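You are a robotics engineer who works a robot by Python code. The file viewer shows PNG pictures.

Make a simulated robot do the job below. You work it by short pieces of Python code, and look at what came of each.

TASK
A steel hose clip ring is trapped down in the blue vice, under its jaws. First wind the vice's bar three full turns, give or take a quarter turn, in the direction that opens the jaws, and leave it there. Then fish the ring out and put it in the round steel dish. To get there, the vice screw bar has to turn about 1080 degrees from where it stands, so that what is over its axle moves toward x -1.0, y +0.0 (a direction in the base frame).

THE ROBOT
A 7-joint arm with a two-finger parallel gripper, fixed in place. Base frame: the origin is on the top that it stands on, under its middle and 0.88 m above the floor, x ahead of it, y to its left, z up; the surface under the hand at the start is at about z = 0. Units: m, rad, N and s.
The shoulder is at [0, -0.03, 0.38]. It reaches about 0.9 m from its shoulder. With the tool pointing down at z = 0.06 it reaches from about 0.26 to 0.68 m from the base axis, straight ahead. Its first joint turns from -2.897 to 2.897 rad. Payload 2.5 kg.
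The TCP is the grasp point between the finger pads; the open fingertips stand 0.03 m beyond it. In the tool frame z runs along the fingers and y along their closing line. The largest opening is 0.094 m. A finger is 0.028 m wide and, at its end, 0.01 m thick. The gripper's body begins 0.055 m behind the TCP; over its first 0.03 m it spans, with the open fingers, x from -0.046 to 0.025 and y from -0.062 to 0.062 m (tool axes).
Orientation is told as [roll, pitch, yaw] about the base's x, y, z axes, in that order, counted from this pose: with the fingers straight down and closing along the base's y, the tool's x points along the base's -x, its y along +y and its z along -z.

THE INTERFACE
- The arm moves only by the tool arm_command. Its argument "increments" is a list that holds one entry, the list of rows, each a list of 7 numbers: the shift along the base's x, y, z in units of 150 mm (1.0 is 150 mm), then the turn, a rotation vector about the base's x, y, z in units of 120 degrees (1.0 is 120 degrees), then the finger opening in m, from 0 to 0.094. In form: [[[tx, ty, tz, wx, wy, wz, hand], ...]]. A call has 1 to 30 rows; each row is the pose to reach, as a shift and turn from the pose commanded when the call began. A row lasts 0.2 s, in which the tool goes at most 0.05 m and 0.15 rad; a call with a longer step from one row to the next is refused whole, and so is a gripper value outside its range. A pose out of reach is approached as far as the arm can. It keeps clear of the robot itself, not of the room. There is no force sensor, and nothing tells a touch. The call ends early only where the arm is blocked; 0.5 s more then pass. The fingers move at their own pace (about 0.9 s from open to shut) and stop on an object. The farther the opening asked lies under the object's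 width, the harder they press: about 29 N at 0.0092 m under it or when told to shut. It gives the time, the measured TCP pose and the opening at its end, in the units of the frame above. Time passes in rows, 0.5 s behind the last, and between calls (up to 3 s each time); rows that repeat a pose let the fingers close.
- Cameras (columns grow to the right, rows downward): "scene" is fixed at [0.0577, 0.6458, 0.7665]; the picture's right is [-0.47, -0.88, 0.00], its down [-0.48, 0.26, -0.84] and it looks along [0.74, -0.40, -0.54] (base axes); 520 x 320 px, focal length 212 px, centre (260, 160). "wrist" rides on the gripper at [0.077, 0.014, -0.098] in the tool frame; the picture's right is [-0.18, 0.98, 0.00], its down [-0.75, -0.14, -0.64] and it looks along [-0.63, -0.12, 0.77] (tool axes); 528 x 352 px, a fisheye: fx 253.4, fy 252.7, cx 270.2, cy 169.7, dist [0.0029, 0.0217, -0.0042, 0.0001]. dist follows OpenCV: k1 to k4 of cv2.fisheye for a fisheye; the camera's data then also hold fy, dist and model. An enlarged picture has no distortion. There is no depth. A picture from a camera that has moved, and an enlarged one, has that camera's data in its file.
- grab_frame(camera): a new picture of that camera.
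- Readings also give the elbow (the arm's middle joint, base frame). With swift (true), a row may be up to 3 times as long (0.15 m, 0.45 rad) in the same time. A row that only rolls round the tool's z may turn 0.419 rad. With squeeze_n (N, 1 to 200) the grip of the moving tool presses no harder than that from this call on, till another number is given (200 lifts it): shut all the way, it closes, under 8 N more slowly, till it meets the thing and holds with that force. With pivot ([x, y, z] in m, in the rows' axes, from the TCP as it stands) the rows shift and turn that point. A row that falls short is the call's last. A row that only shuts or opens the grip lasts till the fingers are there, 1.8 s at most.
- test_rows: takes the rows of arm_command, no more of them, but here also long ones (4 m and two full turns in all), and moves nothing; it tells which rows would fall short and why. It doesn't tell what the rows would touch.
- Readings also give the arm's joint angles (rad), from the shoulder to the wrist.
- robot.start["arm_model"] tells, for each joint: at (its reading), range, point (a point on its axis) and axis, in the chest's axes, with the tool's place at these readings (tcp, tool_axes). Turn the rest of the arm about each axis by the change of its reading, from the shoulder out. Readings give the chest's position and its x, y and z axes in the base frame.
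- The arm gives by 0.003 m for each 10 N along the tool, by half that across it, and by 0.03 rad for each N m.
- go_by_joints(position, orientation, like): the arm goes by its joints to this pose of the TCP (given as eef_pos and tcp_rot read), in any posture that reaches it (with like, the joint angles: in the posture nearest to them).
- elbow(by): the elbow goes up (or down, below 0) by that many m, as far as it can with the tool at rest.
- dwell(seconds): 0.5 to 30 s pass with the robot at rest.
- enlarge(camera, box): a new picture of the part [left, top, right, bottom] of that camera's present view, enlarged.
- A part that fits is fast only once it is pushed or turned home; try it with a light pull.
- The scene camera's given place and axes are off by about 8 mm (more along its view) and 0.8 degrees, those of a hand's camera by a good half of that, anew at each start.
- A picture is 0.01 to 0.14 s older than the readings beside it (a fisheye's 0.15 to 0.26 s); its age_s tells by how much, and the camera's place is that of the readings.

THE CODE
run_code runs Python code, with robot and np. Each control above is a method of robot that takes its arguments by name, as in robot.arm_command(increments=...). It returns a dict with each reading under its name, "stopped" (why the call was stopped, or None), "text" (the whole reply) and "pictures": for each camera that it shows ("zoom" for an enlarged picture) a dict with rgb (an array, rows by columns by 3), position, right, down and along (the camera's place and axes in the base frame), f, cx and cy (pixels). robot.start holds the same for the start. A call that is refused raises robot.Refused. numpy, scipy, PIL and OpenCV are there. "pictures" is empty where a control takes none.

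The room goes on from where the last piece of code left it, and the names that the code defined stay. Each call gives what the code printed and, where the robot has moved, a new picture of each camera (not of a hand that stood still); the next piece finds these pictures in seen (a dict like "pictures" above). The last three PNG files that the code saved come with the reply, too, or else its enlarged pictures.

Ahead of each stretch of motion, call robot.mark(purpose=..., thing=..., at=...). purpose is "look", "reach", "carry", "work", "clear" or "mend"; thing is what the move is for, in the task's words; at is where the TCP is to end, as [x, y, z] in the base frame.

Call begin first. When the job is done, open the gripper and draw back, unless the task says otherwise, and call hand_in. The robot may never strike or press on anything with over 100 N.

Request:
begin()

```text
The code runs in /workdir/runs/start0.
clock: 0.0
eef_pos: [0.3469, -0.1371, 0.3037]
tcp_rot: [0.0, 0.001, -0.001]
grip_width: 0.0941
joint angles: [0.293, 0.232, -0.007, 2.183, 0.002, 0.726, -0.302]
elbow: [0.1164, -0.0645, 0.7285]
chest position: [0.0004, 0.0002, 0.3796]
chest axes: [[1.0, 0.0, 0.0], [0.0, 1.0, 0.0], [0.0, 0.0, 1.0]]
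at 0 s; pictures: scene, wrist
```

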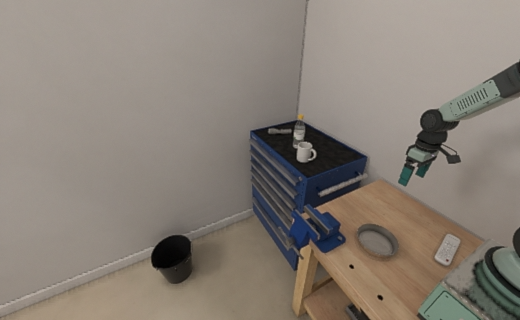

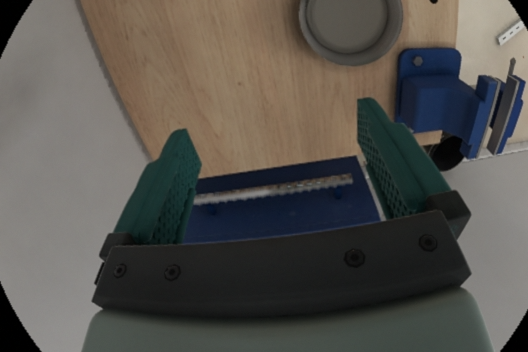

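```python
from PIL import Image
print(robot.start.keys())
for k,v in robot.start.items():
    if k not in('pictures',): print(k,v)
for c,p in robot.start['pictures'].items():
    print(c,{k:v for k,v in p.items() if k!='rgb'})
r=robot.enlarge(camera='scene',box=[280,185,370,275])
z1=r['pictures']['zoom']; Image.fromarray(z1['rgb']).save('a.png'); print({k:v for k,v in z1.items() if k!='rgb'},z1['rgb'].shape)
r=robot.enlarge(camera='wrist',box=[380,20,528,180])
z2=r['pictures']['zoom']; Image.fromarray(z2['rgb']).save('b.png'); print({k:v for k,v in z2.items() if k!='rgb'},z2['rgb'].shape)
r=robot.enlarge(camera='scene',box=[280,160,520,320])
z3=r['pictures']['zoom']; Image.fromarray(z3['rgb']).save('c.png')
```

```text
dict_keys(['stopped', 'text', 'clock', 'eef_pos', 'tcp_rot', 'grip_width', 'joint angles', 'elbow', 'chest position', 'chest axes', 'pictures', 'arm_model'])
stopped None
text clock: 0.0
eef_pos: [0.3469, -0.1371, 0.3037]
tcp_rot: [0.0, 0.001, -0.001]
grip_width: 0.0941
joint angles: [0.293, 0.232, -0.007, 2.183, 0.002, 0.726, -0.302]
elbow: [0.1164, -0.0645, 0.7285]
chest position: [0.0004, 0.0002, 0.3796]
chest axes: [[1.0, 0.0, 0.0], [0.0, 1.0, 0.0], [0.0, 0.0, 1.0]]
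clock 0.0
eef_pos [0.3469, -0.1371, 0.3037]
tcp_rot [0.0, 0.001, -0.001]
grip_width 0.0941
joint angles [0.293, 0.232, -0.007, 2.183, 0.002, 0.726, -0.302]
elbow [0.1164, -0.0645, 0.7285]
chest position [0.0004, 0.0002, 0.3796]
chest axes [[1.0, 0.0, 0.0], [0.0, 1.0, 0.0], [0.0, 0.0, 1.0]]
arm_model {'at': [0.29374, 0.23213, -0.00611, 2.18428, 0.00209, 0.72518, -0.30124], 'range': [[-2.86234, 2.86234], [-1.46608, 2.05949], [-2.56563, 2.56563], [0.03491, 2.56563], [-2.86234, 2.86234], [-2.00713, 2.00713], [-3.00197, 3.00197]], 'point': [[0.0, -0.03, -0.11], [0.0, -0.03, 0.0], [0.0242, -0.0373, 0.1068], [0.1152, -0.0651, 0.3473], [0.2076, -0.0937, 0.2944], [0.3473, -0.1371, 0.1294], [0.3473, -0.1371, 0.0594]], 'axis': [[0.0, 0.0, -1.0], [0.2895, 0.9572, 0.0], [0.2202, -0.0666, 0.9732], [0.2952, 0.9554, -0.0014], [0.6334, -0.1968, -0.7483], [0.2967, 0.955, 0.0], [0.0, 0.0, -1.0]], 'slides': [False, False, False, False, False, False, False], 'tcp': [0.3473, -0.1371, -0.0756], 'tool_axes': [[-1.0, 0.0, 0.0], [0.0, 1.0, 0.0], [0.0, 0.0, -1.0]]}
scene {'position': array([0.0577, 0.6458, 0.7665]), 'right': array([-0.4713, -0.882 ,  0.    ]), 'down': array([-0.4778,  0.2553, -0.8406]), 'along': array([ 0.7413, -0.3962, -0.5417]), 'f': 212.3, 'cx': 260.0, 'cy': 160.0, 'age_s': 0.041}
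wrist {'position': array([ 0.2708, -0.122 ,  0.4026]), 'right': array([ 1.823e-01,  9.832e-01, -5.000e-04]), 'down': array([ 0.7543, -0.1395,  0.6416]), 'along': array([ 0.6307, -0.1174, -0.7671]), 'f': 253.4, 'cx': 270.2, 'cy': 169.7, 'fy': 252.7, 'dist': array([ 0.0029,  0.0217, -0.0042,  0.0001]), 'model': 'fisheye', 'age_s': 0.17}
{'position': array([0.0577, 0.6458, 0.7665]), 'right': array([-0.4713, -0.882 ,  0.    ]), 'down': array([-0.4778,  0.2553, -0.8406]), 'along': array([ 0.7413, -0.3962, -0.5417]), 'f': 755.0, 'cx': 28.9, 'cy': -88.9, 'age_s': 0.041} (320, 520, 3)
{'position': array([ 0.2708, -0.122 ,  0.4026]), 'right': array([ 1.823e-01,  9.832e-01, -5.000e-04]), 'down': array([ 0.7543, -0.1395,  0.6416]), 'along': array([ 0.6307, -0.1174, -0.7671]), 'f': 239.3, 'cx': 14.7, 'cy': 512.9, 'age_s': 0.17} (528, 528, 3)
at 0 s; pictures: a.png, b.png, c.png
```

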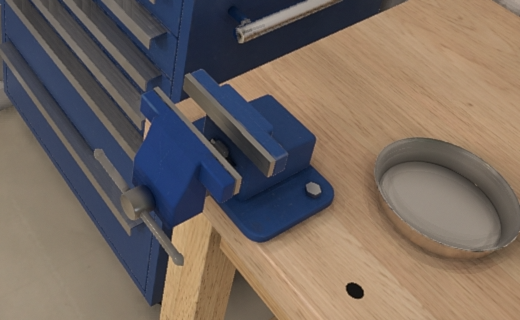

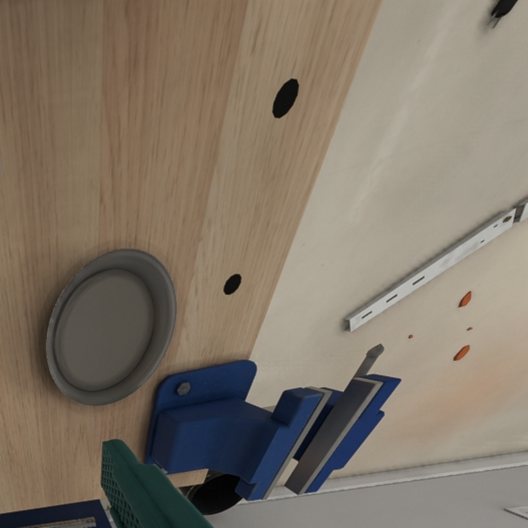

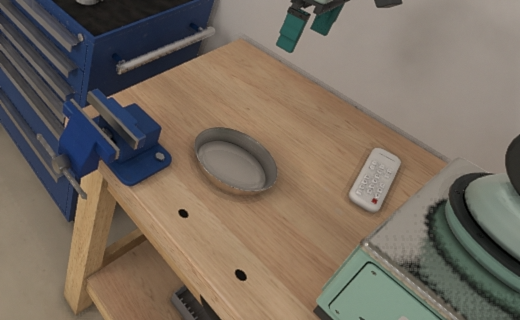

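```python
def save(z,n,s=1):
    im=Image.fromarray(z['rgb'])
    if s!=1: im=im.resize((int(im.width*s),int(im.height*s)),Image.LANCZOS)
    im.save(n)
def zoom(c,box):
    return robot.enlarge(camera=c,box=box)['pictures']['zoom']
def info(z): print({k:v for k,v in z.items() if k!='rgb'},z['rgb'].shape)
zs=zoom('scene',[283,200,348,262]); save(zs,'a.png',2); info(zs)
zs2=zoom('scene',[283,218,323,258]); save(zs2,'b.png',2); info(zs2)
zw=zoom('wrist',[455,50,528,165]); save(zw,'c.png',2); info(zw)
```

```text
{'position': array([0.0577, 0.6458, 0.7665]), 'right': array([-0.4713, -0.882 ,  0.    ]), 'down': array([-0.4778,  0.2553, -0.8406]), 'along': array([ 0.7413, -0.3962, -0.5417]), 'f': 1095.9, 'cx': -26.5, 'cy': -206.5, 'age_s': 0.041} (320, 520, 3)
{'position': array([0.0577, 0.6458, 0.7665]), 'right': array([-0.4713, -0.882 ,  0.    ]), 'down': array([-0.4778,  0.2553, -0.8406]), 'along': array([ 0.7413, -0.3962, -0.5417]), 'f': 1698.7, 'cx': -84.0, 'cy': -464.0, 'age_s': 0.041} (320, 520, 3)
{'position': array([ 0.2708, -0.122 ,  0.4026]), 'right': array([ 1.823e-01,  9.832e-01, -5.000e-04]), 'down': array([ 0.7543, -0.1395,  0.6416]), 'along': array([ 0.6307, -0.1174, -0.7671]), 'f': 611.9, 'cx': -541.7, 'cy': 519.7, 'age_s': 0.17} (528, 528, 3)
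at 0 s; pictures: a.png, b.png, c.png
```

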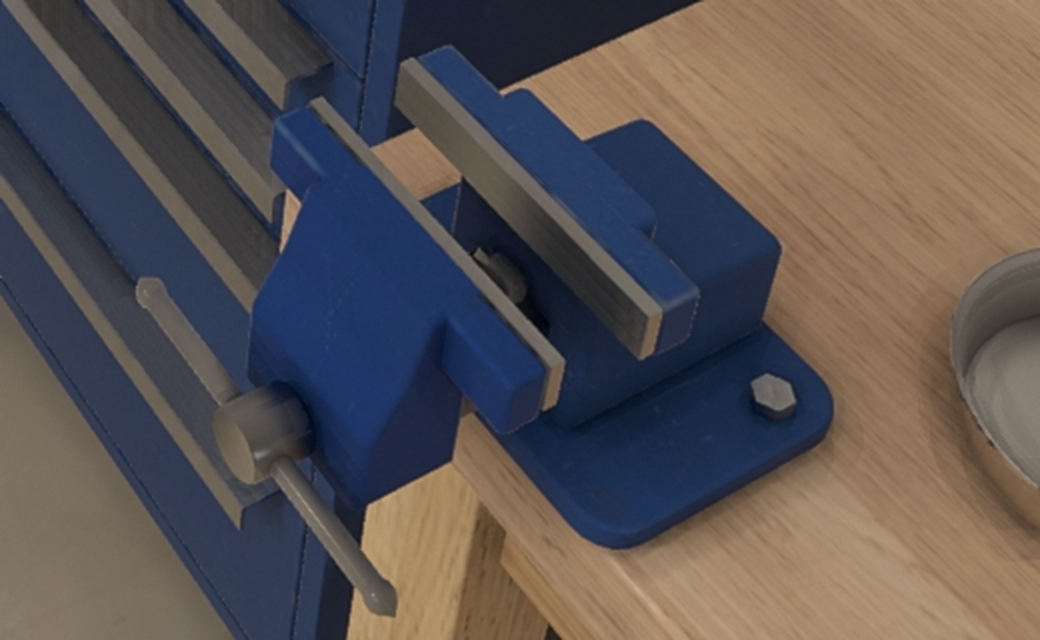

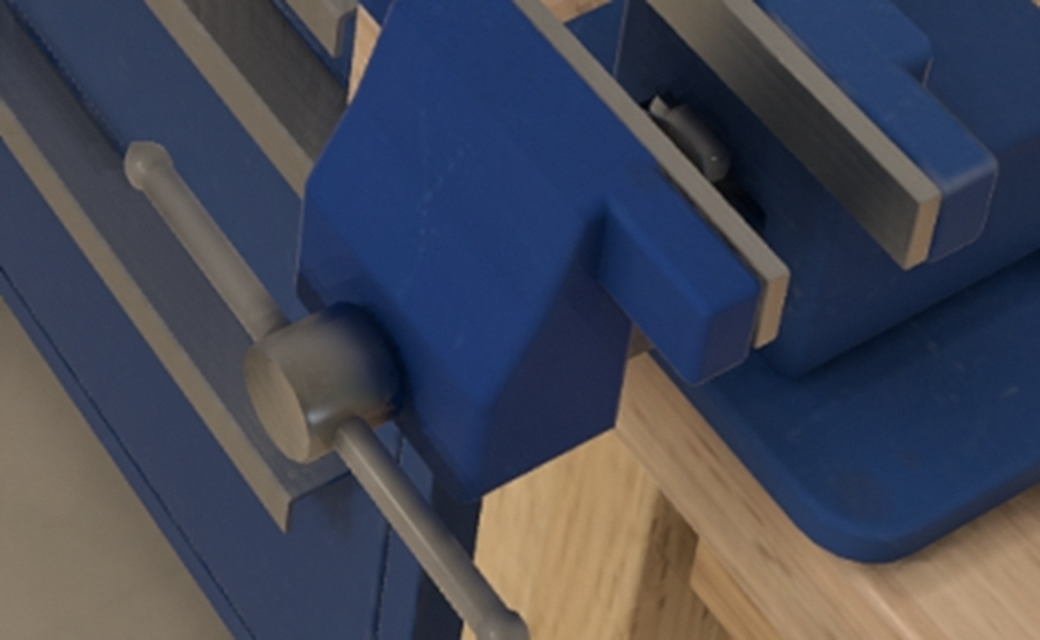

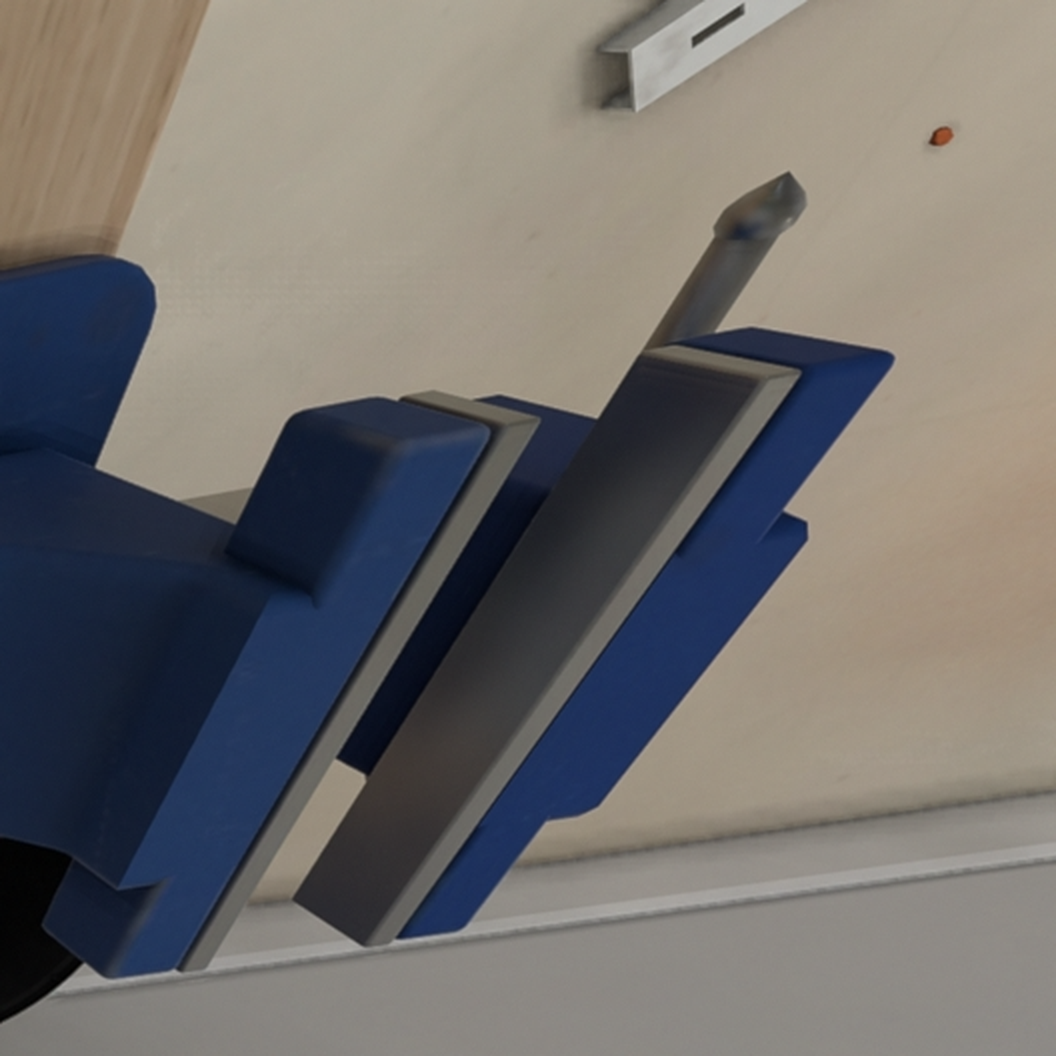

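```python
np.set_printoptions(precision=4,suppress=True)
import cv2
def ray(z,u,v,s=1):
    u=(u+0.5)/s-0.5 if False else u/s; v=v/s
    if z.get('model')=='fisheye':
        K=np.array([[z['f'],0,z['cx']],[0,z['fy'],z['cy']],[0,0,1]])
        x,y=cv2.fisheye.undistortPoints(np.array([[[u,v]]],float),K,np.array(z['dist']))[0,0]
    else:
        x=(u-z['cx'])/z['f']; y=(v-z['cy'])/z['f']
    d=z['right']*x+z['down']*y+z['along']
    return np.array(z['position']),d/np.linalg.norm(d)
def tri(*rs):
    A=np.zeros((3,3));b=np.zeros(3)
    for o,d in rs:
        M=np.eye(3)-np.outer(d,d);A+=M;b+=M@o
    p=np.linalg.solve(A,b)
    return p,[round(float(np.linalg.norm(np.cross(p-o,d))),4) for o,d in rs]
def onp(r,ax,val):
    o,d=r; return o+d*(val-o[ax])/d[ax]
def proj(z,p,s=1):
    q=np.array(p)-z['position']; x,y,w=q@z['right'],q@z['down'],q@z['along']
    if z.get('model')=='fisheye':
        r=np.hypot(x,y);th=np.arctan2(r,w);k=z['dist'];td=th*(1+k[0]*th**2+k[1]*th**4+k[2]*th**6+k[3]*th**8)
        return np.array([z['f']*td*x/r+z['cx'],z['fy']*td*y/r+z['cy']])*s
    return np.array([z['f']*x/w+z['cx'],z['f']*y/w+z['cy']])*s
prs={'mov near in':((564,361),(781,375)),'mov near out':((551,367),(800,371)),'mov far in':((322,97),(367,946)),'mov far out':((310,103),(390,943)),
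'fix near in':((648,316),(539,419)),'fix far in':((401,63),(202,970)),'bar tip':((388,614),(789,172)),'mov near bot':((556,404),(642,352))}
for k,(a,b) in prs.items(): print(k,*tri(ray(zs,*a,2),ray(zw,*b,2)))
print('bolt',*tri(ray(zs,772,390,2),ray(z2,184,388)))
print('hole1',*tri(ray(z3,183,213),ray(z2,232,284)))
print('hole2',*tri(ray(z3,240,275),ray(z2,286,98)))
print('dish',*tri(ray(z1,440,203),ray(z2,106,328)))
```

```text
mov near in [0.3901 0.2277 0.1343] [0.0006, 0.0006]
mov near out [0.3907 0.2325 0.133 ] [0.0004, 0.0004]
mov far in [0.5303 0.2267 0.1333] [0.0005, 0.0005]
mov far out [0.5304 0.2324 0.133 ] [0.0007, 0.0007]
fix near in [0.3912 0.1879 0.1329] [0.0004, 0.0004]
fix far in [0.5312 0.1873 0.1328] [0.0009, 0.0009]
bar tip [0.3782 0.3007 0.0551] [0.0008, 0.0008]
mov near bot [0.3902 0.2266 0.1104] [0.0007, 0.0007]
bolt [0.3939 0.097  0.0318] [0.0, 0.0]
hole1 [0.2922 0.1365 0.0097] [0.0001, 0.0001]
hole2 [0.1728 0.1372 0.0094] [0.0004, 0.0004]
dish [ 0.3086 -0.0138  0.0317] [0.0034, 0.0034]
at 0 s; pictures: none, as the robot has not moved
```

```python
yb=0.3007
a=onp(ray(zs,388,614,2),1,yb); b=onp(ray(zs,143,280,2),1,yb)
print(a,b,(a+b)/2,np.linalg.norm(a-b),np.degrees(np.arctan2(b[2]-a[2],b[0]-a[0])))
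print('knob centres',onp(ray(zs,379,597,2),1,yb),onp(ray(zs,151,293,2),1,yb))
print('bar at hub',onp(ray(zs2,350,435,2),1,yb),onp(ray(zs2,268,322,2),1,yb))
print('hub front c',onp(ray(zs2,275,403,2),0,0.4605))
for p in [(258,345),(303,462),(246,375),(304,420)]: print(' rim',onp(ray(zs2,*p,2),1,0.313))
print('hub base',onp(ray(zs2,345,304,2),0,0.466))
print('mov body corners',onp(ray(zs2,480,498,2),1,0.283),onp(ray(zs2,614,428,2),0,0.425))
print('ring',[onp(ray(zs2,*p,2),1,y) for p in [(660,100),(715,165)] for y in (0.19,0.2,0.21)])
z=zoom('scene',[303,216,321,234]); save(z,'a.png',2); info(z)
z=zoom('scene',[400,130,480,195]); save(z,'b.png',2); zg=z
```

```text
[0.3789 0.3007 0.0554] [0.5373 0.3007 0.0599] [0.4581 0.3007 0.0576] 0.1584963163099002 1.6163614606441385
knob centres [0.3844 0.3007 0.0578] [0.5313 0.3007 0.0586]
bar at hub [0.4427 0.3007 0.0582] [0.4772 0.3007 0.0596]
hub front c [0.4605 0.3096 0.0543]
 rim [0.465  0.313  0.0731]
 rim [0.4439 0.313  0.0546]
 rim [0.4683 0.313  0.0578]
 rim [0.4454 0.313  0.0687]
hub base [0.466  0.2869 0.0709]
mov body corners [0.4154 0.283  0.0568] [0.425  0.2326 0.0377]
ring [array([0.4691, 0.19  , 0.0869]), array([0.46  , 0.2   , 0.1018]), array([0.451 , 0.21  , 0.1167]), array([0.4479, 0.19  , 0.0852]), array([0.4393, 0.2   , 0.1001]), array([0.4308, 0.21  , 0.1151])]
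{'position': array([0.0577, 0.6458, 0.7665]), 'right': array([-0.4713, -0.882 ,  0.    ]), 'down': array([-0.4778,  0.2553, -0.8406]), 'along': array([ 0.7413, -0.3962, -0.5417]), 'f': 3397.4, 'cx': -572.0, 'cy': -880.0, 'age_s': 0.041} (320, 520, 3)
at 0 s; pictures: a.png, b.png
```

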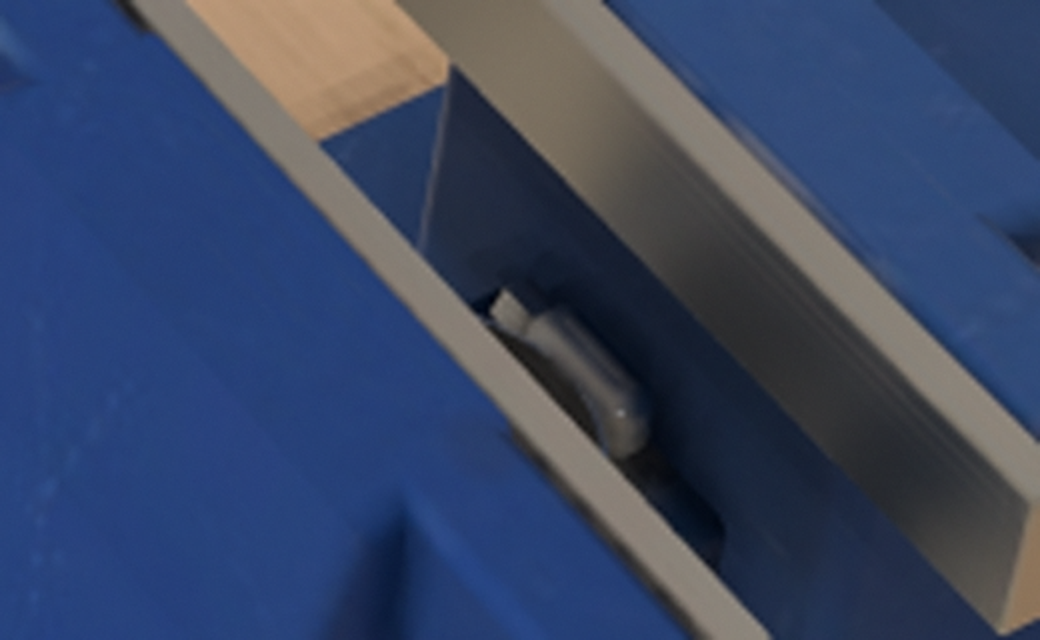

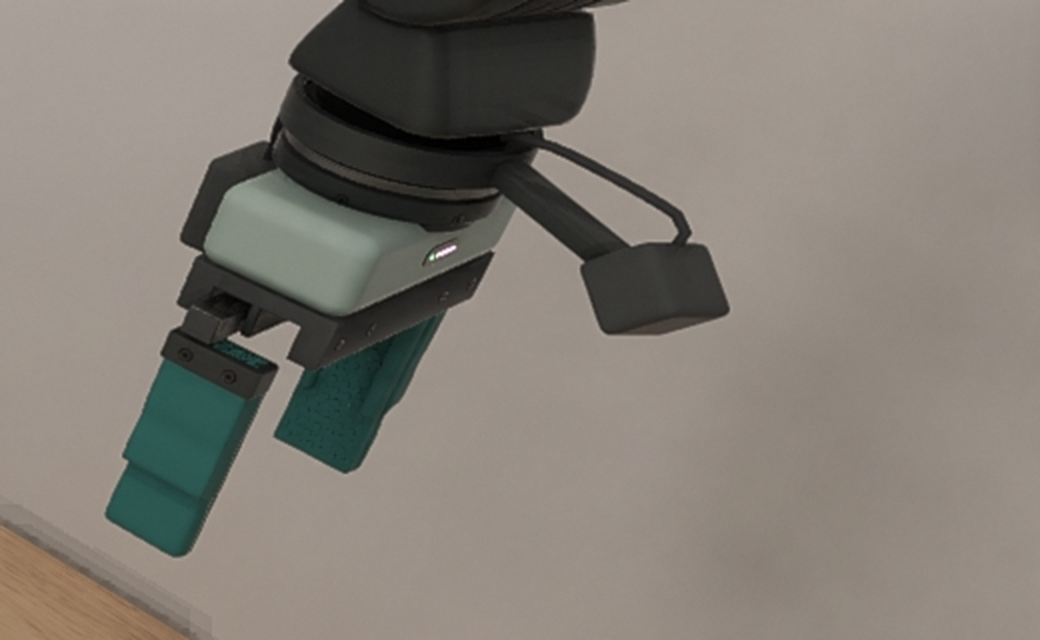

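```python
from scipy.spatial.transform import Rotation as Rot
R0=np.diag([-1.,1,-1])
def Rof(rpy): return Rot.from_euler('xyz',rpy).as_matrix()@R0
st=robot.start
P=np.array(st['eef_pos']);Rt=Rof(st['tcp_rot'])
zl=zoom('wrist',[120,110,230,220]); zr=zoom('wrist',[335,80,445,190])
from PIL import ImageDraw
def overlay(z,pts,n,s=2,lines=()):
    im=Image.fromarray(z['rgb']).resize((z['rgb'].shape[1]*s,z['rgb'].shape[0]*s),Image.LANCZOS)
    d=ImageDraw.Draw(im)
    for p in pts:
        u,v=proj(z,p,s); d.ellipse([u-3,v-3,u+3,v+3],outline=(255,0,0))
    for L in lines:
        q=[tuple(proj(z,p,s)) for p in L]; d.line(q,fill=(255,255,0))
    im.save(n)
pts=[P+Rt@np.array([x,y,zz]) for x in(-.014,.014) for y in(-.057,-.047,.047,.057) for zz in(.03,)]
overlay(zl,pts,'a.png');overlay(zr,pts,'b.png')
pts2=pts+[P+Rt@np.array([x,y,zz]) for x in(-.046,-.025,.025) for y in(-.062,.062) for zz in(-.055,)]+[P+Rt@np.array([.077,.014,-.098])]
overlay(zg,pts2,'c.png')
info(zl);info(zr);info(zg)
```

```text
{'position': array([ 0.2708, -0.122 ,  0.4026]), 'right': array([ 0.1823,  0.9832, -0.0005]), 'down': array([ 0.7543, -0.1395,  0.6416]), 'along': array([ 0.6307, -0.1174, -0.7671]), 'f': 1005.5, 'cx': 688.6, 'cy': 286.2, 'age_s': 0.17} (528, 528, 3)
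{'position': array([ 0.2708, -0.122 ,  0.4026]), 'right': array([ 0.1823,  0.9832, -0.0005]), 'down': array([ 0.7543, -0.1395,  0.6416]), 'along': array([ 0.6307, -0.1174, -0.7671]), 'f': 881.1, 'cx': -231.1, 'cy': 416.8, 'age_s': 0.17} (528, 528, 3)
{'position': array([0.0577, 0.6458, 0.7665]), 'right': array([-0.4713, -0.882 ,  0.    ]), 'down': array([-0.4778,  0.2553, -0.8406]), 'along': array([ 0.7413, -0.3962, -0.5417]), 'f': 1045.4, 'cx': -626.2, 'cy': 147.7, 'age_s': 0.041} (320, 520, 3)
at 0 s; pictures: a.png, b.png, c.png
```

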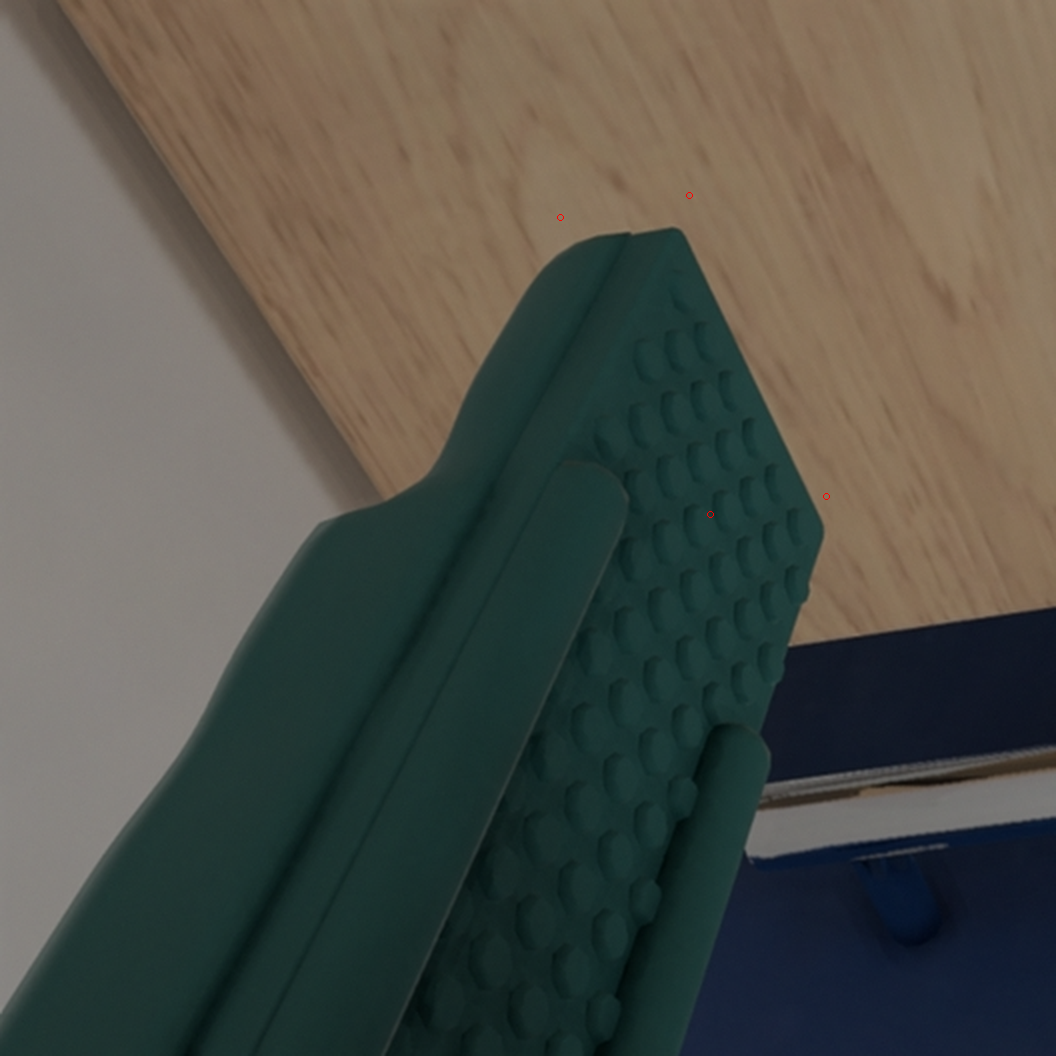

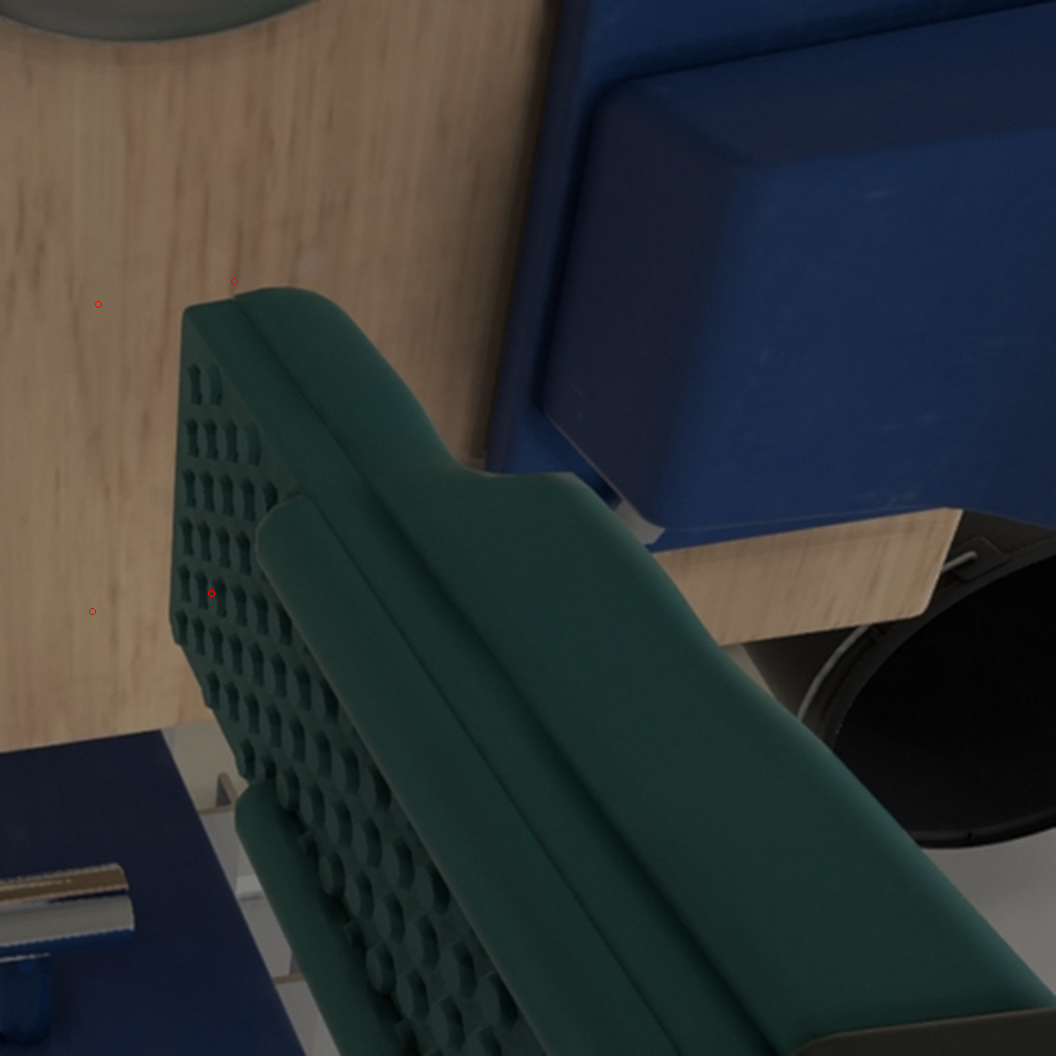

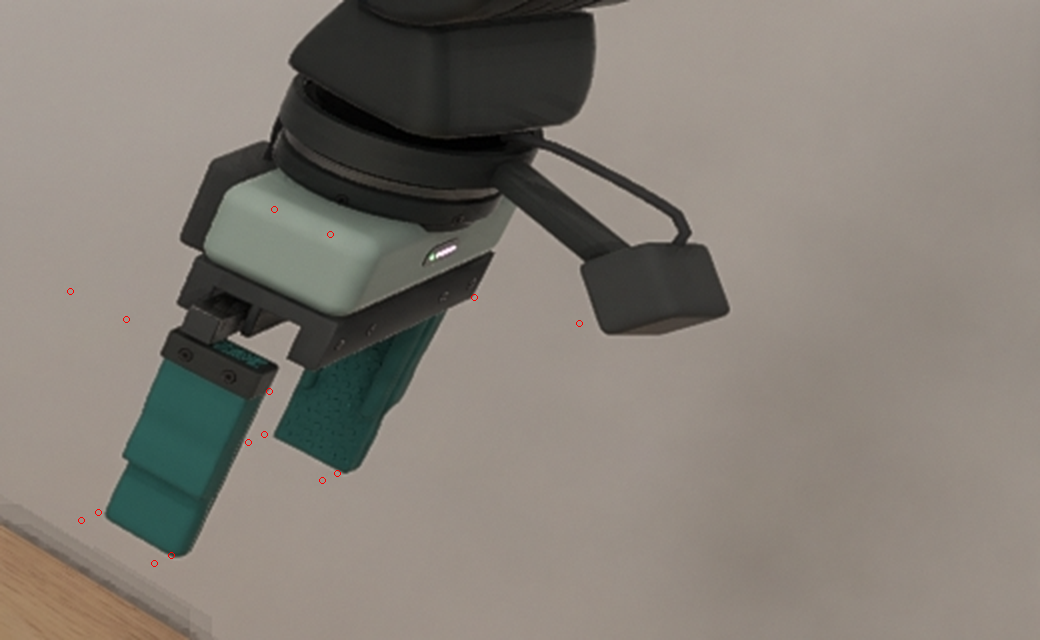

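```python
from scipy.optimize import least_squares
# observations: name -> list of (cam dict, u, v, scale, kind, toolpose)
OBS=[]
def add(name,z,u,v,s,kind,pose=None): OBS.append((name,z,u,v,s,kind,pose))
pose0=(P,Rt)
for k,(a,b) in prs.items():
    add(k,zs,*a,2,'s'); add(k,zw,*b,2,'w',pose0)
add('bolt',zs,772,390,2,'s');add('bolt',z2,184,388,1,'w',pose0)
add('hole1',z3,183,213,1,'s');add('hole1',z2,232,284,1,'w',pose0)
add('hole2',z3,240,275,1,'s');add('hole2',z2,286,98,1,'w',pose0)
# finger corner obs: (sx, sy, grip, cam, u,v,s,kind,pose, inner?)
FOB=[(1,-1,.094,zl,681,226,2,'w',pose0,1),(-1,-1,.094,zl,826,528,2,'w',pose0,1),(1,1,.094,zr,183,308,2,'w',pose0,1),(-1,1,.094,zr,168,612,2,'w',pose0,1),
(-1,-1,.094,zg,273,436,2,'s',pose0,1),(1,-1,.094,zg,346,474,2,'s',pose0,1),(-1,1,.094,zg,104,517,2,'s',pose0,0),(1,1,.094,zg,178,559,2,'s',pose0,0)]
def corr(z,kind,x,pose):
    z=dict(z)
    if kind=='s': dp=x[0:3];R=Rot.from_rotvec(x[3:6]).as_matrix()
    else: dp=pose[1]@x[6:9];R=Rot.from_rotvec(pose[1]@x[9:12]).as_matrix()
    z['position']=z['position']+dp
    for k in('right','down','along'): z[k]=R@z[k]
    return z
def BA(verbose=True):
    names=sorted({o[0] for o in OBS})
    p0=[]
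    for n in names: p0.append(tri(*[ray(o[1],o[2],o[3],o[4]) for o in OBS if o[0]==n])[0])
    def res(x):
        pts=dict(zip(names,x[14:].reshape(-1,3))); r=[]
        r+=list(x[0:3]/.006)+list(x[3:6]/.009)+list(x[6:9]/.003)+list(x[9:12]/.005)+[(x[12]-.003)/.002,(x[13]-.010)/.002]
        for n,z,u,v,s,kind,pose in OBS:
            zz=corr(z,kind,x,pose); sig=max(1.0*s*0.8,z['f']*s*(0.0008 if kind=='s' else 0.0015))
            r+=list((proj(zz,pts[n],s)-[u,v])/sig)
        for sx,sy,g,z,u,v,s,kind,pose,inner in FOB:
            p=pose[0]+pose[1]@np.array([sx*.014,sy*(g/2+(x[12] if inner else x[13])),.03])
            sig=z['f']*s*(0.0015 if kind=='s' else 0.004)
            r+=list((proj(corr(z,kind,x,pose),p,s)-[u,v])/sig)
        for n in names:
            if n.startswith('hole'): r.append(pts[n][2]/.002)
        r.append((pts['mov near in'][2]-pts['mov far in'][2])/.0005); r.append((pts['mov near in'][2]-pts['fix near in'][2])/.0005)
        return np.array(r)
    sol=least_squares(res,np.r_[np.zeros(12),.003,.01,np.ravel(p0)],x_scale=.003)
    pts=dict(zip(names,sol.x[14:].reshape(-1,3)))
    if verbose:
        print('cost',2*sol.cost,len(sol.fun)-len(sol.x),sol.x[:14])
        C=np.linalg.inv(sol.jac.T@sol.jac);sd=np.sqrt(np.diag(C))[14:].reshape(-1,3)
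        for n,e in zip(names,sd): print(n,pts[n],e)
    return sol.x[:14],pts
X,PT=BA()
zc=corr(zs,'s',X,None)
yb=PT['bar tip'][1]
a=onp(ray(zc,388,614,2),1,yb); b=onp(ray(zc,143,280,2),1,yb); print(a,b,(a+b)/2)
am=st['arm_model']; q0=np.array(am['at']); AX=np.array(am['axis']); AX/=np.linalg.norm(AX,axis=1)[:,None]; PTS=np.array(am['point'])+[0,0,.38]; RNG=np.array(am['range'])
def fk(q):
    R=np.eye(3);t=np.zeros(3);js=[]
    for i in range(7):
        js.append(R@PTS[i]+t)
        Ri=Rot.from_rotvec(AX[i]*(q[i]-q0[i])).as_matrix()
        t=t+R@(PTS[i]-Ri@PTS[i]);R=R@Ri
    return R@(np.array(am['tcp'])+[0,0,.38])+t,R@np.array(am['tool_axes']).T,np.array(js)
def ik(p,R,qs,w=.01):
    def f(q):
        a,B,_=fk(q);return np.r_[(a-p)*10,Rot.from_matrix(B@R.T).as_rotvec()*2,w*(q-qs)]
    s=least_squares(f,np.clip(qs,RNG[:,0]+1e-3,RNG[:,1]-1e-3),bounds=(RNG[:,0],RNG[:,1]))
    return s.x,np.linalg.norm(s.fun[:6])
```

```text
cost 29.471779520885267 31 [-0.001   0.0005  0.005   0.0081 -0.      0.0053 -0.0004 -0.002   0.0054
  0.0029 -0.0053  0.0072  0.002   0.0082]
bar tip [0.3847 0.3026 0.0445] [0.0018 0.0024 0.0017]
bolt [0.4008 0.0969 0.0208] [0.0014 0.0017 0.0017]
fix far in [0.5403 0.1881 0.1235] [0.0016 0.002  0.0016]
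fix near in [0.3973 0.188  0.1244] [0.0013 0.0019 0.0013]
hole1 [ 0.297   0.1365 -0.0007] [0.0016 0.002  0.0015]
hole2 [ 0.1761  0.1371 -0.0004] [0.0018 0.002  0.0015]
mov far in [0.5392 0.2276 0.1244] [0.0017 0.0021 0.0015]
mov far out [0.5395 0.2337 0.1237] [0.0017 0.0021 0.0016]
mov near bot [0.3968 0.2274 0.101 ] [0.0015 0.0021 0.0014]
mov near in [0.3965 0.2289 0.1248] [0.0014 0.0021 0.0014]
mov near out [0.397  0.2333 0.1241] [0.0014 0.0021 0.0014]
[0.3856 0.3026 0.0447] [0.548  0.3026 0.0476] [0.4668 0.3026 0.0462]
at 0 s; pictures: none, as the robot has not moved
```

```python
zc2=corr(zs2,'s',X,None)
xc=.4677
print('hub front c',onp(ray(zc2,275,403,2),0,xc))
print('body near side x=-.035:',[onp(ray(zc2,*p,2),0,xc-.035) for p in [(480,498),(614,428),(490,402),(606,205),(628,325)]])
print('body far side x=+.035:',[onp(ray(zc2,*p,2),0,xc+.035) for p in [(298,292),(306,180),(385,30)]])
print('fixed body edge',[onp(ray(zc,*p,2),1,.177) for p in [(462,178),(570,425)]], [onp(ray(zc,*p,2),2,.012) for p in [(570,427),(762,322)]])
print('bench edge',[onp(ray(zc,*p,2),2,0) for p in [(452,462),(620,640)]])
d=np.linalg.norm(np.array([xc,.3026,.046])-zc2['position'])
print('px per mm',zc2['f']*2/((np.array([xc,.3026,.046])-zc2['position'])@zc2['along'])/1000)
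def toolR(theta,phi):
    # theta: lean from -y ; phi: in-plane direction of the fingers below +x
    u=np.array([np.cos(phi),0,-np.sin(phi)]);ey=np.array([0,1.,0])
    zt=np.sin(theta)*u-np.cos(theta)*ey; xt=np.cos(theta)*u+np.sin(theta)*ey
    return np.c_[xt,np.cross(zt,xt),zt]
for th in(40,45,50):
  for ph in(25,35,50,65):
    R=toolR(np.radians(th),np.radians(ph)); out=[]
    q=np.array([-.8,1,0,1.,0,1,0.]); best=None
    for seed in ([-.8,1,0,1.,1.5,1.5,0.],[-.8,1,0,1.,-1.5,1.5,0.],[-.8,1,0,1.,1.5,1.5,2.],[-.8,1,0,1.,-1.5,1.5,-2.]):
        q,e=ik(np.array([xc,.32,.046])+.06*np.array([np.cos(.6),0,-np.sin(.6)])-.03*R[:,2],R,np.array(seed))
        if best is None or e<best[1]: best=(q,e)
    print(th,ph,best[0].round(2),round(best[1],4),np.linalg.norm(fk(best[0])[2][5]-fk(best[0])[2][1]).round(3))
```

```text
hub front c [0.4677 0.3128 0.0453]
body near side x=-.035: [array([0.4327, 0.275 , 0.0264]), array([0.4327, 0.2338, 0.0265]), array([0.4327, 0.2766, 0.065 ]), array([0.4327, 0.2502, 0.1207]), array([0.4327, 0.2357, 0.0679])]
body far side x=+.035: [array([0.5027, 0.2806, 0.0269]), array([0.5027, 0.2818, 0.0715]), array([0.5027, 0.262 , 0.1159])]
fixed body edge [array([0.5071, 0.177 , 0.0818]), array([0.4282, 0.177 , 0.0176])] [array([0.4303, 0.1741, 0.012 ]), array([0.4317, 0.0692, 0.012 ])]
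bench edge [array([0.4459, 0.219 , 0.    ]), array([ 0.3571,  0.212 , -0.    ])]
px per mm 4.072979736531372
40 25 [-0.94  1.91  0.13  0.22 -1.32  1.62 -2.87] 0.1804 0.694
40 35 [-0.92  1.87  0.12  0.22  1.93 -1.61  0.11] 0.1649 0.694
40 50 [-0.91  1.83 -0.08  0.22 -0.86  1.58  3.  ] 0.195 0.694
40 65 [-0.84  1.79  0.2   0.22 -1.    1.62  2.79] 0.2863 0.694
45 25 [-0.94  1.91  0.15  0.22 -1.36  1.59 -2.86] 0.0393 0.694
45 35 [-0.92  1.87  0.11  0.22  1.94 -1.57  0.12] 0.0219 0.694
45 50 [-0.9   1.82  0.01  0.21 -0.94  1.55  3.  ] 0.0558 0.694
45 65 [-0.83  1.78  0.25  0.22 -1.02  1.58  2.78] 0.158 0.694
50 25 [-0.91  1.72  0.15  0.63 -1.4   1.48 -2.64] 0.0002 0.679
50 35 [-1.27  1.93 -1.37  0.67  0.44  1.21  3.  ] 0.0002 0.677
50 50 [-1.17  1.83 -1.22  0.59  0.41  1.27  2.78] 0.0002 0.682
50 65 [-0.82  1.77  0.28  0.22 -1.02  1.55  2.77] 0.0299 0.694
at 0 s; pictures: none, as the robot has not moved
```

```python
def tray(z,u,v,s,kind,pose):
    o,d=ray(corr(z,kind,X,pose),u,v,s); return pose[1].T@(o-pose[0]),pose[1].T@d
T=lambda u,v:tray(zg,u,v,2,'s',pose0)
print('box',[onp(T(*p),0,-.046) for p in [(181,240),(212,160)]])
print('rail x=.025',[onp(T(*p),0,.025) for p in [(312,370),(336,320),(478,292),(494,253)]])
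print('rail x=-.025',[onp(T(*p),0,-.025) for p in [(177,302),(200,258)]])
print('finger far edge',[onp(T(*p),0,-.014) for p in [(106,514),(128,462),(123,456),(143,410),(162,352),(173,330)]])
print('finger near edge',[onp(T(*p),0,.014) for p in [(175,556),(200,500),(245,400),(255,374),(278,366)]])
W=lambda z,u,v:tray(z,u,v,2,'w',pose0)
print('wrist left',[onp(W(zl,*p),0,.014) for p in [(681,228),(560,255),(432,475),(322,523),(200,720),(0,1015),(628,495)]])
print('wrist right',[onp(W(zr,*p),0,.014) for p in [(183,308),(325,295),(460,465),(572,473),(720,650),(1050,1005),(257,535)]])
print('cam box',[onp(T(*p),1,.035) for p in [(582,265),(604,333),(660,335)]])
def rows_from(poses,cur):
    p0,Rc=cur; out=[]
    for p,R,g in poses:
        out.append([*((np.array(p)-p0)/.15),*(Rot.from_matrix(R@Rc.T).as_rotvec()/np.radians(120)),g])
    return [[list(map(float,r)) for r in out]]
for th,ph in((52,35),(52,50),(55,60)):
    R=toolR(np.radians(th),np.radians(ph))
    c=np.array([xc,.32,.046])-.03*R[:,2]
    ps=[(c+[0,0.02,.15],R,0)]+[(c+.065*np.array([np.cos(a),0,np.sin(a)]),R,0) for a in np.radians(np.arange(90,451,30))]
    print(th,ph,robot.test_rows(increments=rows_from(ps,pose0))['text'])
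```

```text
box [array([-0.046 ,  0.0116, -0.0611]), array([-0.046 ,  0.0139, -0.0954])]
rail x=.025 [array([ 0.025 ,  0.0514, -0.0596]), array([ 0.025 ,  0.0517, -0.0799]), array([ 0.025 , -0.0467, -0.0607]), array([ 0.025, -0.043, -0.078])]
rail x=-.025 [array([-0.025 ,  0.0439, -0.0559]), array([-0.025 ,  0.0412, -0.0736])]
finger far edge [array([-0.014 ,  0.0539,  0.0291]), array([-0.014 ,  0.0547,  0.0045]), array([-0.014 ,  0.0602, -0.0003]), array([-0.014 ,  0.0604, -0.0211]), array([-0.014 ,  0.0649, -0.0478]), array([-0.014 ,  0.064 , -0.0568])]
finger near edge [array([0.014 , 0.0575, 0.0273]), array([0.014 , 0.0586, 0.0011]), array([ 0.014 ,  0.0601, -0.0432]), array([ 0.014 ,  0.0617, -0.0546]), array([ 0.014 ,  0.0479, -0.0533])]
wrist left [array([ 0.014 , -0.0485,  0.0289]), array([ 0.014 , -0.0572,  0.028 ]), array([ 0.014 , -0.057 ,  0.0027]), array([ 0.014 , -0.0628, -0.0006]), array([ 0.014 , -0.0625, -0.0173]), array([ 0.014 , -0.0632, -0.0364]), array([ 0.014 , -0.0428, -0.0026])]
wrist right [array([0.014 , 0.0489, 0.0297]), array([0.014 , 0.0583, 0.0279]), array([0.014 , 0.0581, 0.003 ]), array([0.014 , 0.0634, 0.0002]), array([ 0.014 ,  0.0629, -0.0182]), array([ 0.014 ,  0.0632, -0.0435]), array([ 0.014 ,  0.0449, -0.0011])]
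cam box [array([ 0.0719,  0.035 , -0.1223]), array([ 0.0851,  0.035 , -0.1051]), array([ 0.0973,  0.035 , -0.1116])]
52 35 every row is in reach
52 50 every row is in reach
55 60 every row is in reach
at 0 s; pictures: scene, wrist
```

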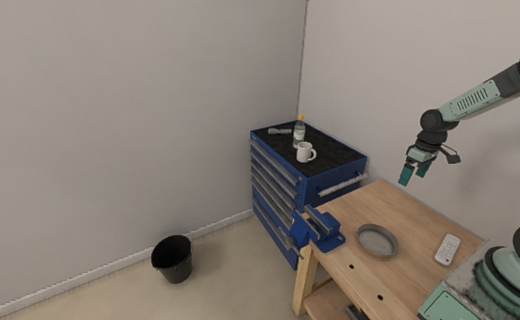

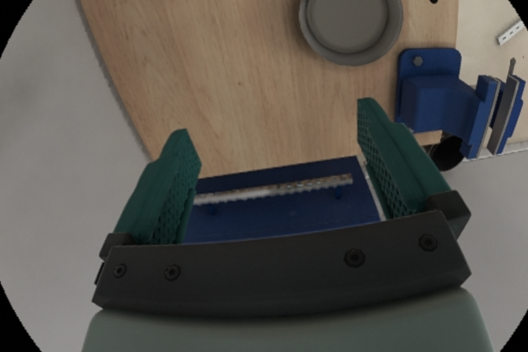

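```python
def boxpts(x,y,z,h=.003):
    g=[np.linspace(a,b,max(2,int((b-a)/h)+1)) for a,b in(x,y,z)]
    G=np.array(np.meshgrid(*g,indexing='ij')).reshape(3,-1).T
    m=np.zeros(len(G),bool)
    for i,(a,b) in enumerate((x,y,z)): m|=np.isclose(G[:,i],a)|np.isclose(G[:,i],b)
    return G[m]
FING=np.vstack([boxpts((-.014,.014),(-.0105,.0105),(0,.03),.002),boxpts((-.014,.014),(-.016,.016),(-.058,0.002),.002)])
BODY=np.vstack([boxpts((-.025,.025),(-.052,.052),(-.08,-.055),.004),boxpts((-.046,-.02),(-.017,.017),(-.10,-.057),.004),boxpts((-.033,.033),(-.047,.047),(-.11,-.08),.005),boxpts((-.046,.046),(-.046,.046),(-.16,-.11),.008)])
def dbox(p,lo,hi): return np.linalg.norm(np.maximum(np.maximum(lo-p,p-hi),0),axis=1)
def dhub(p):
    return np.hypot(np.maximum(np.hypot(p[:,0],p[:,2])-.0155,0),np.maximum(p[:,1]-.0115,0))
def dbar(p,b,lo=-.077,hi=.077):
    e=np.array([np.cos(b),0,np.sin(b)]);t=np.clip(p@e,lo,hi);return np.linalg.norm(p-t[:,None]*e,axis=1)-np.where(abs(t)>.068,.0065,.0048),t
def Rtool(th,ph,ro): return toolR(np.radians(th),np.radians(ph))@Rot.from_euler('z',ro,degrees=True).as_matrix()
def tiprel(a,ph,r,off,y0,y1):
    u=np.array([np.cos(np.radians(ph)),0,-np.sin(np.radians(ph))]);e=np.array([np.cos(a),0,np.sin(a)])
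    return r*e+off*u+np.array([0,y0+y1*(e@u),0])
def evalorbit(th,ph,ro,r,off,y0,y1,hub,verbose=False):
    R=Rtool(th,ph,ro);F=(FING-[0,0,.03])@R.T;B=(BODY-[0,0,.03])@R.T;out=[]
    for ad in range(0,360,15):
        a=np.radians(ad);t=tiprel(a,ph,r,off,y0,y1);f=F+t;b=B+t
        fn=f[abs(f[:,1])<.007]
        be=a+np.radians(60)
        while be>a-.5:
            d,tt=dbar(fn,be,0,.077)
            if d.min()<0:break
            be-=.01
        rc=tt[d.argmin()]
        w=hub+t-.235*R[:,2]
        out.append([ad,np.degrees(be-a),rc*1e3,dhub(f).min()*1e3,dhub(b).min()*1e3,dbar(b,be)[0].min()*1e3,dbar(f,be,-.077,0)[0].min()*1e3,dbox(f,np.array([-.039,-.07,-.021]),np.array([.039,-.020,.05])).min()*1e3,f[:,1].min()*1e3,np.linalg.norm(w-[0,-.03,.38])*1e3])
    o=np.array(out)
    if verbose: print('a lead rc f-hub b-hub b-bar f-otherbar f-body depth reach');print(o.round(1))
    return o
HUB=np.array([xc,.3026,.046])
for th,ph,ro in[(50,50,0),(50,50,15),(50,50,-15),(50,45,-15),(48,45,-15),(52,55,0),(50,55,-10)]:
    o=evalorbit(th,ph,ro,.058,.012,-.003,.003,HUB+[0,.018,0])
    R=Rtool(th,ph,ro);qq=[]
    q=np.array([-.85,1.5,0,.9,-1.,1.5,2.8])
    for ad in range(0,360,60):
        q,e=ik(HUB+[0,.018,0]+tiprel(np.radians(ad),ph,.058,.012,-.003,.003)-.03*R[:,2],R,q);qq.append([*q,e])
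    qq=np.array(qq)
    print(th,ph,ro,'rc',o[:,2].min().round(),o[:,2].max().round(),'clear',o[:,3:8].min(0).round(1),'depth',o[:,8].max().round(1),'reach',o[:,9].max().round(),'q3',qq[:,2].min().round(2),'q7',qq[:,6].min().round(2),qq[:,6].max().round(2),'err',qq[:,7].max().round(3))
```

```text
50 50 0 rc 42.0 76.0 clear [ 9.6 14.3 15.9 23.8  3.3] depth -10.7 reach 689.0 q3 -0.82 q7 2.95 3.0 err 0.0
50 50 15 rc 41.0 73.0 clear [ 7.6 14.3 13.8 22.   1.6] depth -12.5 reach 689.0 q3 -1.54 q7 2.89 3.0 err 0.001
50 50 -15 rc 36.0 73.0 clear [ 7.2 14.3 15.4 21.4  1.6] depth -12.5 reach 689.0 q3 -0.4 q7 2.82 3.0 err 0.0
50 45 -15 rc 37.0 71.0 clear [ 7.4 14.2 14.5 21.4  1.7] depth -12.4 reach 686.0 q3 -0.57 q7 2.87 3.0 err 0.0
48 45 -15 rc 37.0 71.0 clear [ 9.1 15.8 17.6 23.2  2. ] depth -12.1 reach 694.0 q3 -0.56 q7 2.85 3.0 err 0.0
52 55 0 rc 41.0 73.0 clear [ 8.1 12.8 12.5 22.1  3. ] depth -11.0 reach 685.0 q3 -0.63 q7 2.92 3.0 err 0.0
50 55 -10 rc 40.0 73.0 clear [ 8.1 14.3 14.9 22.3  2.1] depth -12.0 reach 693.0 q3 -0.36 q7 2.81 3.0 err 0.0
at 0 s; pictures: none, as the robot has not moved
```

```python
def summ(th,ph,ro,r,off,y0,y1,verbose=False):
    o=evalorbit(th,ph,ro,r,off,y0,y1,HUB+[0,.018,0],verbose)
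    R=Rtool(th,ph,ro);qq=[]
    for ad in range(0,360,45):
        q,e=ik(HUB+[0,.018,0]+tiprel(np.radians(ad),ph,r,off,y0,y1)-.03*R[:,2],R,np.array([-.85,1.5,0,.9,-1.,1.5,2.8]),w=np.array([.001,.001,.05,.001,.001,.001,.001]));qq.append([*q,e])
    qq=np.array(qq)
    print(th,ph,ro,'rc',o[:,2].min().round(),o[:,2].max().round(),'clear',o[:,3:8].min(0).round(1),'depth',o[:,8].max().round(1),'reach',o[:,9].max().round(),'q3',qq[:,2].min().round(2),'q4',qq[:,3].min().round(2),'q7',qq[:,6].min().round(2),qq[:,6].max().round(2),'err',qq[:,7].max().round(3))
for a in[(54,50,-20),(54,55,-15),(54,55,-20),(55,60,-10),(55,60,-15),(53,50,-25),(56,65,0)]:
    summ(*a,.06,.013,-.001,.001)
summ(54,55,-18,.06,.013,-.001,.001,True)
```

```text
54 50 -20 rc 39.0 75.0 clear [ 5.5  9.   8.  19.6  4.5] depth -13.6 reach 675.0 q3 -0.31 q4 0.7 q7 2.82 3.0 err 0.001
54 55 -15 rc 39.0 76.0 clear [ 6.3  8.9  7.3 19.9  4.9] depth -13.1 reach 679.0 q3 -0.26 q4 0.65 q7 2.79 3.0 err 0.001
54 55 -20 rc 40.0 77.0 clear [ 5.3  8.9  6.7 18.9  4.5] depth -13.6 reach 679.0 q3 -0.1 q4 0.65 q7 2.7 3.0 err 0.0
55 60 -10 rc 39.0 76.0 clear [ 5.9  8.   5.6 19.4  5.2] depth -12.8 reach 681.0 q3 -0.22 q4 0.63 q7 2.77 3.0 err 0.001
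55 60 -15 rc 41.0 77.0 clear [ 4.9  8.1  6.  18.5  4.7] depth -13.3 reach 681.0 q3 -0.06 q4 0.63 q7 2.68 3.0 err 0.0
53 50 -25 rc 40.0 76.0 clear [ 6.1 10.3  8.7 19.8  4.3] depth -13.7 reach 679.0 q3 -0.13 q4 0.65 q7 2.72 3.0 err 0.001
56 65 0 rc 41.0 77.0 clear [ 6.8  7.6  5.8 20.4  6.4] depth -11.6 reach 684.0 q3 -0.3 q4 0.59 q7 2.83 3.0 err 0.001
a lead rc f-hub b-hub b-bar f-otherbar f-body depth reach
[[  0.   23.3  39.7  21.4  27.2  41.5  34.5  18.1 -13.8 675.1]
 [ 15.   27.9  45.5  25.7  38.7  42.7  38.8  16.4 -14.1 669.4]
 [ 30.   29.1  52.1  27.   50.9  38.2  40.9  11.5 -14.3 661.8]
 [ 45.   28.5  58.9  28.8  63.   37.   41.2   5.5 -14.6 652.7]
 [ 60.   27.3  69.2  25.1  74.9  38.4  36.3   5.2 -14.8 642.7]
 [ 75.   25.   72.6  21.8  85.6  41.8  33.    5.4 -15.  632.5]
 [ 90.   21.6  76.2  20.8  94.2  46.1  32.1   6.3 -15.2 622.7]
 [105.   17.6  74.8  22.5  99.9  50.3  33.7   5.1 -15.3 614. ]
 [120.   19.9  44.6  22.9 102.5  55.   34.9   4.6 -15.4 607.2]
 [135.   23.3  48.3  21.2 101.8  62.6  33.6   6.2 -15.4 602.6]
 [150.   23.9  53.7  21.8  98.1  69.9  34.2   8.8 -15.3 600.8]
 [165.   23.3  59.3  24.8  91.3  76.2  36.7  10.6 -15.2 601.8]
 [180.   21.6  64.6  28.2  82.1  80.5  38.9  11.5 -15.  605.6]
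 [195.   21.   69.4  28.7  71.1  84.8  40.3  11.  -14.7 611.8]
 [210.   21.   51.4  29.3  58.9  71.8  40.9  12.6 -14.5 620. ]
 [225.   21.6  55.1  24.3  46.6  56.3  35.9  20.9 -14.2 629.6]
 [240.   21.   58.6  19.7  36.5  43.7  32.6  27.4 -14.  639.8]
 [255.   19.9  63.   15.   29.   34.7  29.4  31.5 -13.8 649.9]
 [270.   18.7  68.3  12.7  17.7  18.6  26.9  33.  -13.6 659.3]
 [285.   18.2  52.3  12.3  11.6  12.2  26.3  31.7 -13.5 667.4]
 [300.   19.3  54.5   9.6   8.8   6.7  23.5  27.8 -13.4 673.6]
 [315.   19.3  57.1   5.7  10.   17.6  19.3  22.5 -13.4 677.7]
 [330.   19.3  60.1   6.6  11.9  13.7  20.9  15.9 -13.5 679.3]
 [345.   17.6  64.4  13.5  17.9  26.7  27.3  16.7 -13.6 678.4]]
54 55 -18 rc 40.0 76.0 clear [ 5.7  8.8  6.7 19.3  4.6] depth -13.4 reach 679.0 q3 -0.17 q4 0.65 q7 2.74 3.0 err 0.001
at 0 s; pictures: none, as the robot has not moved
```

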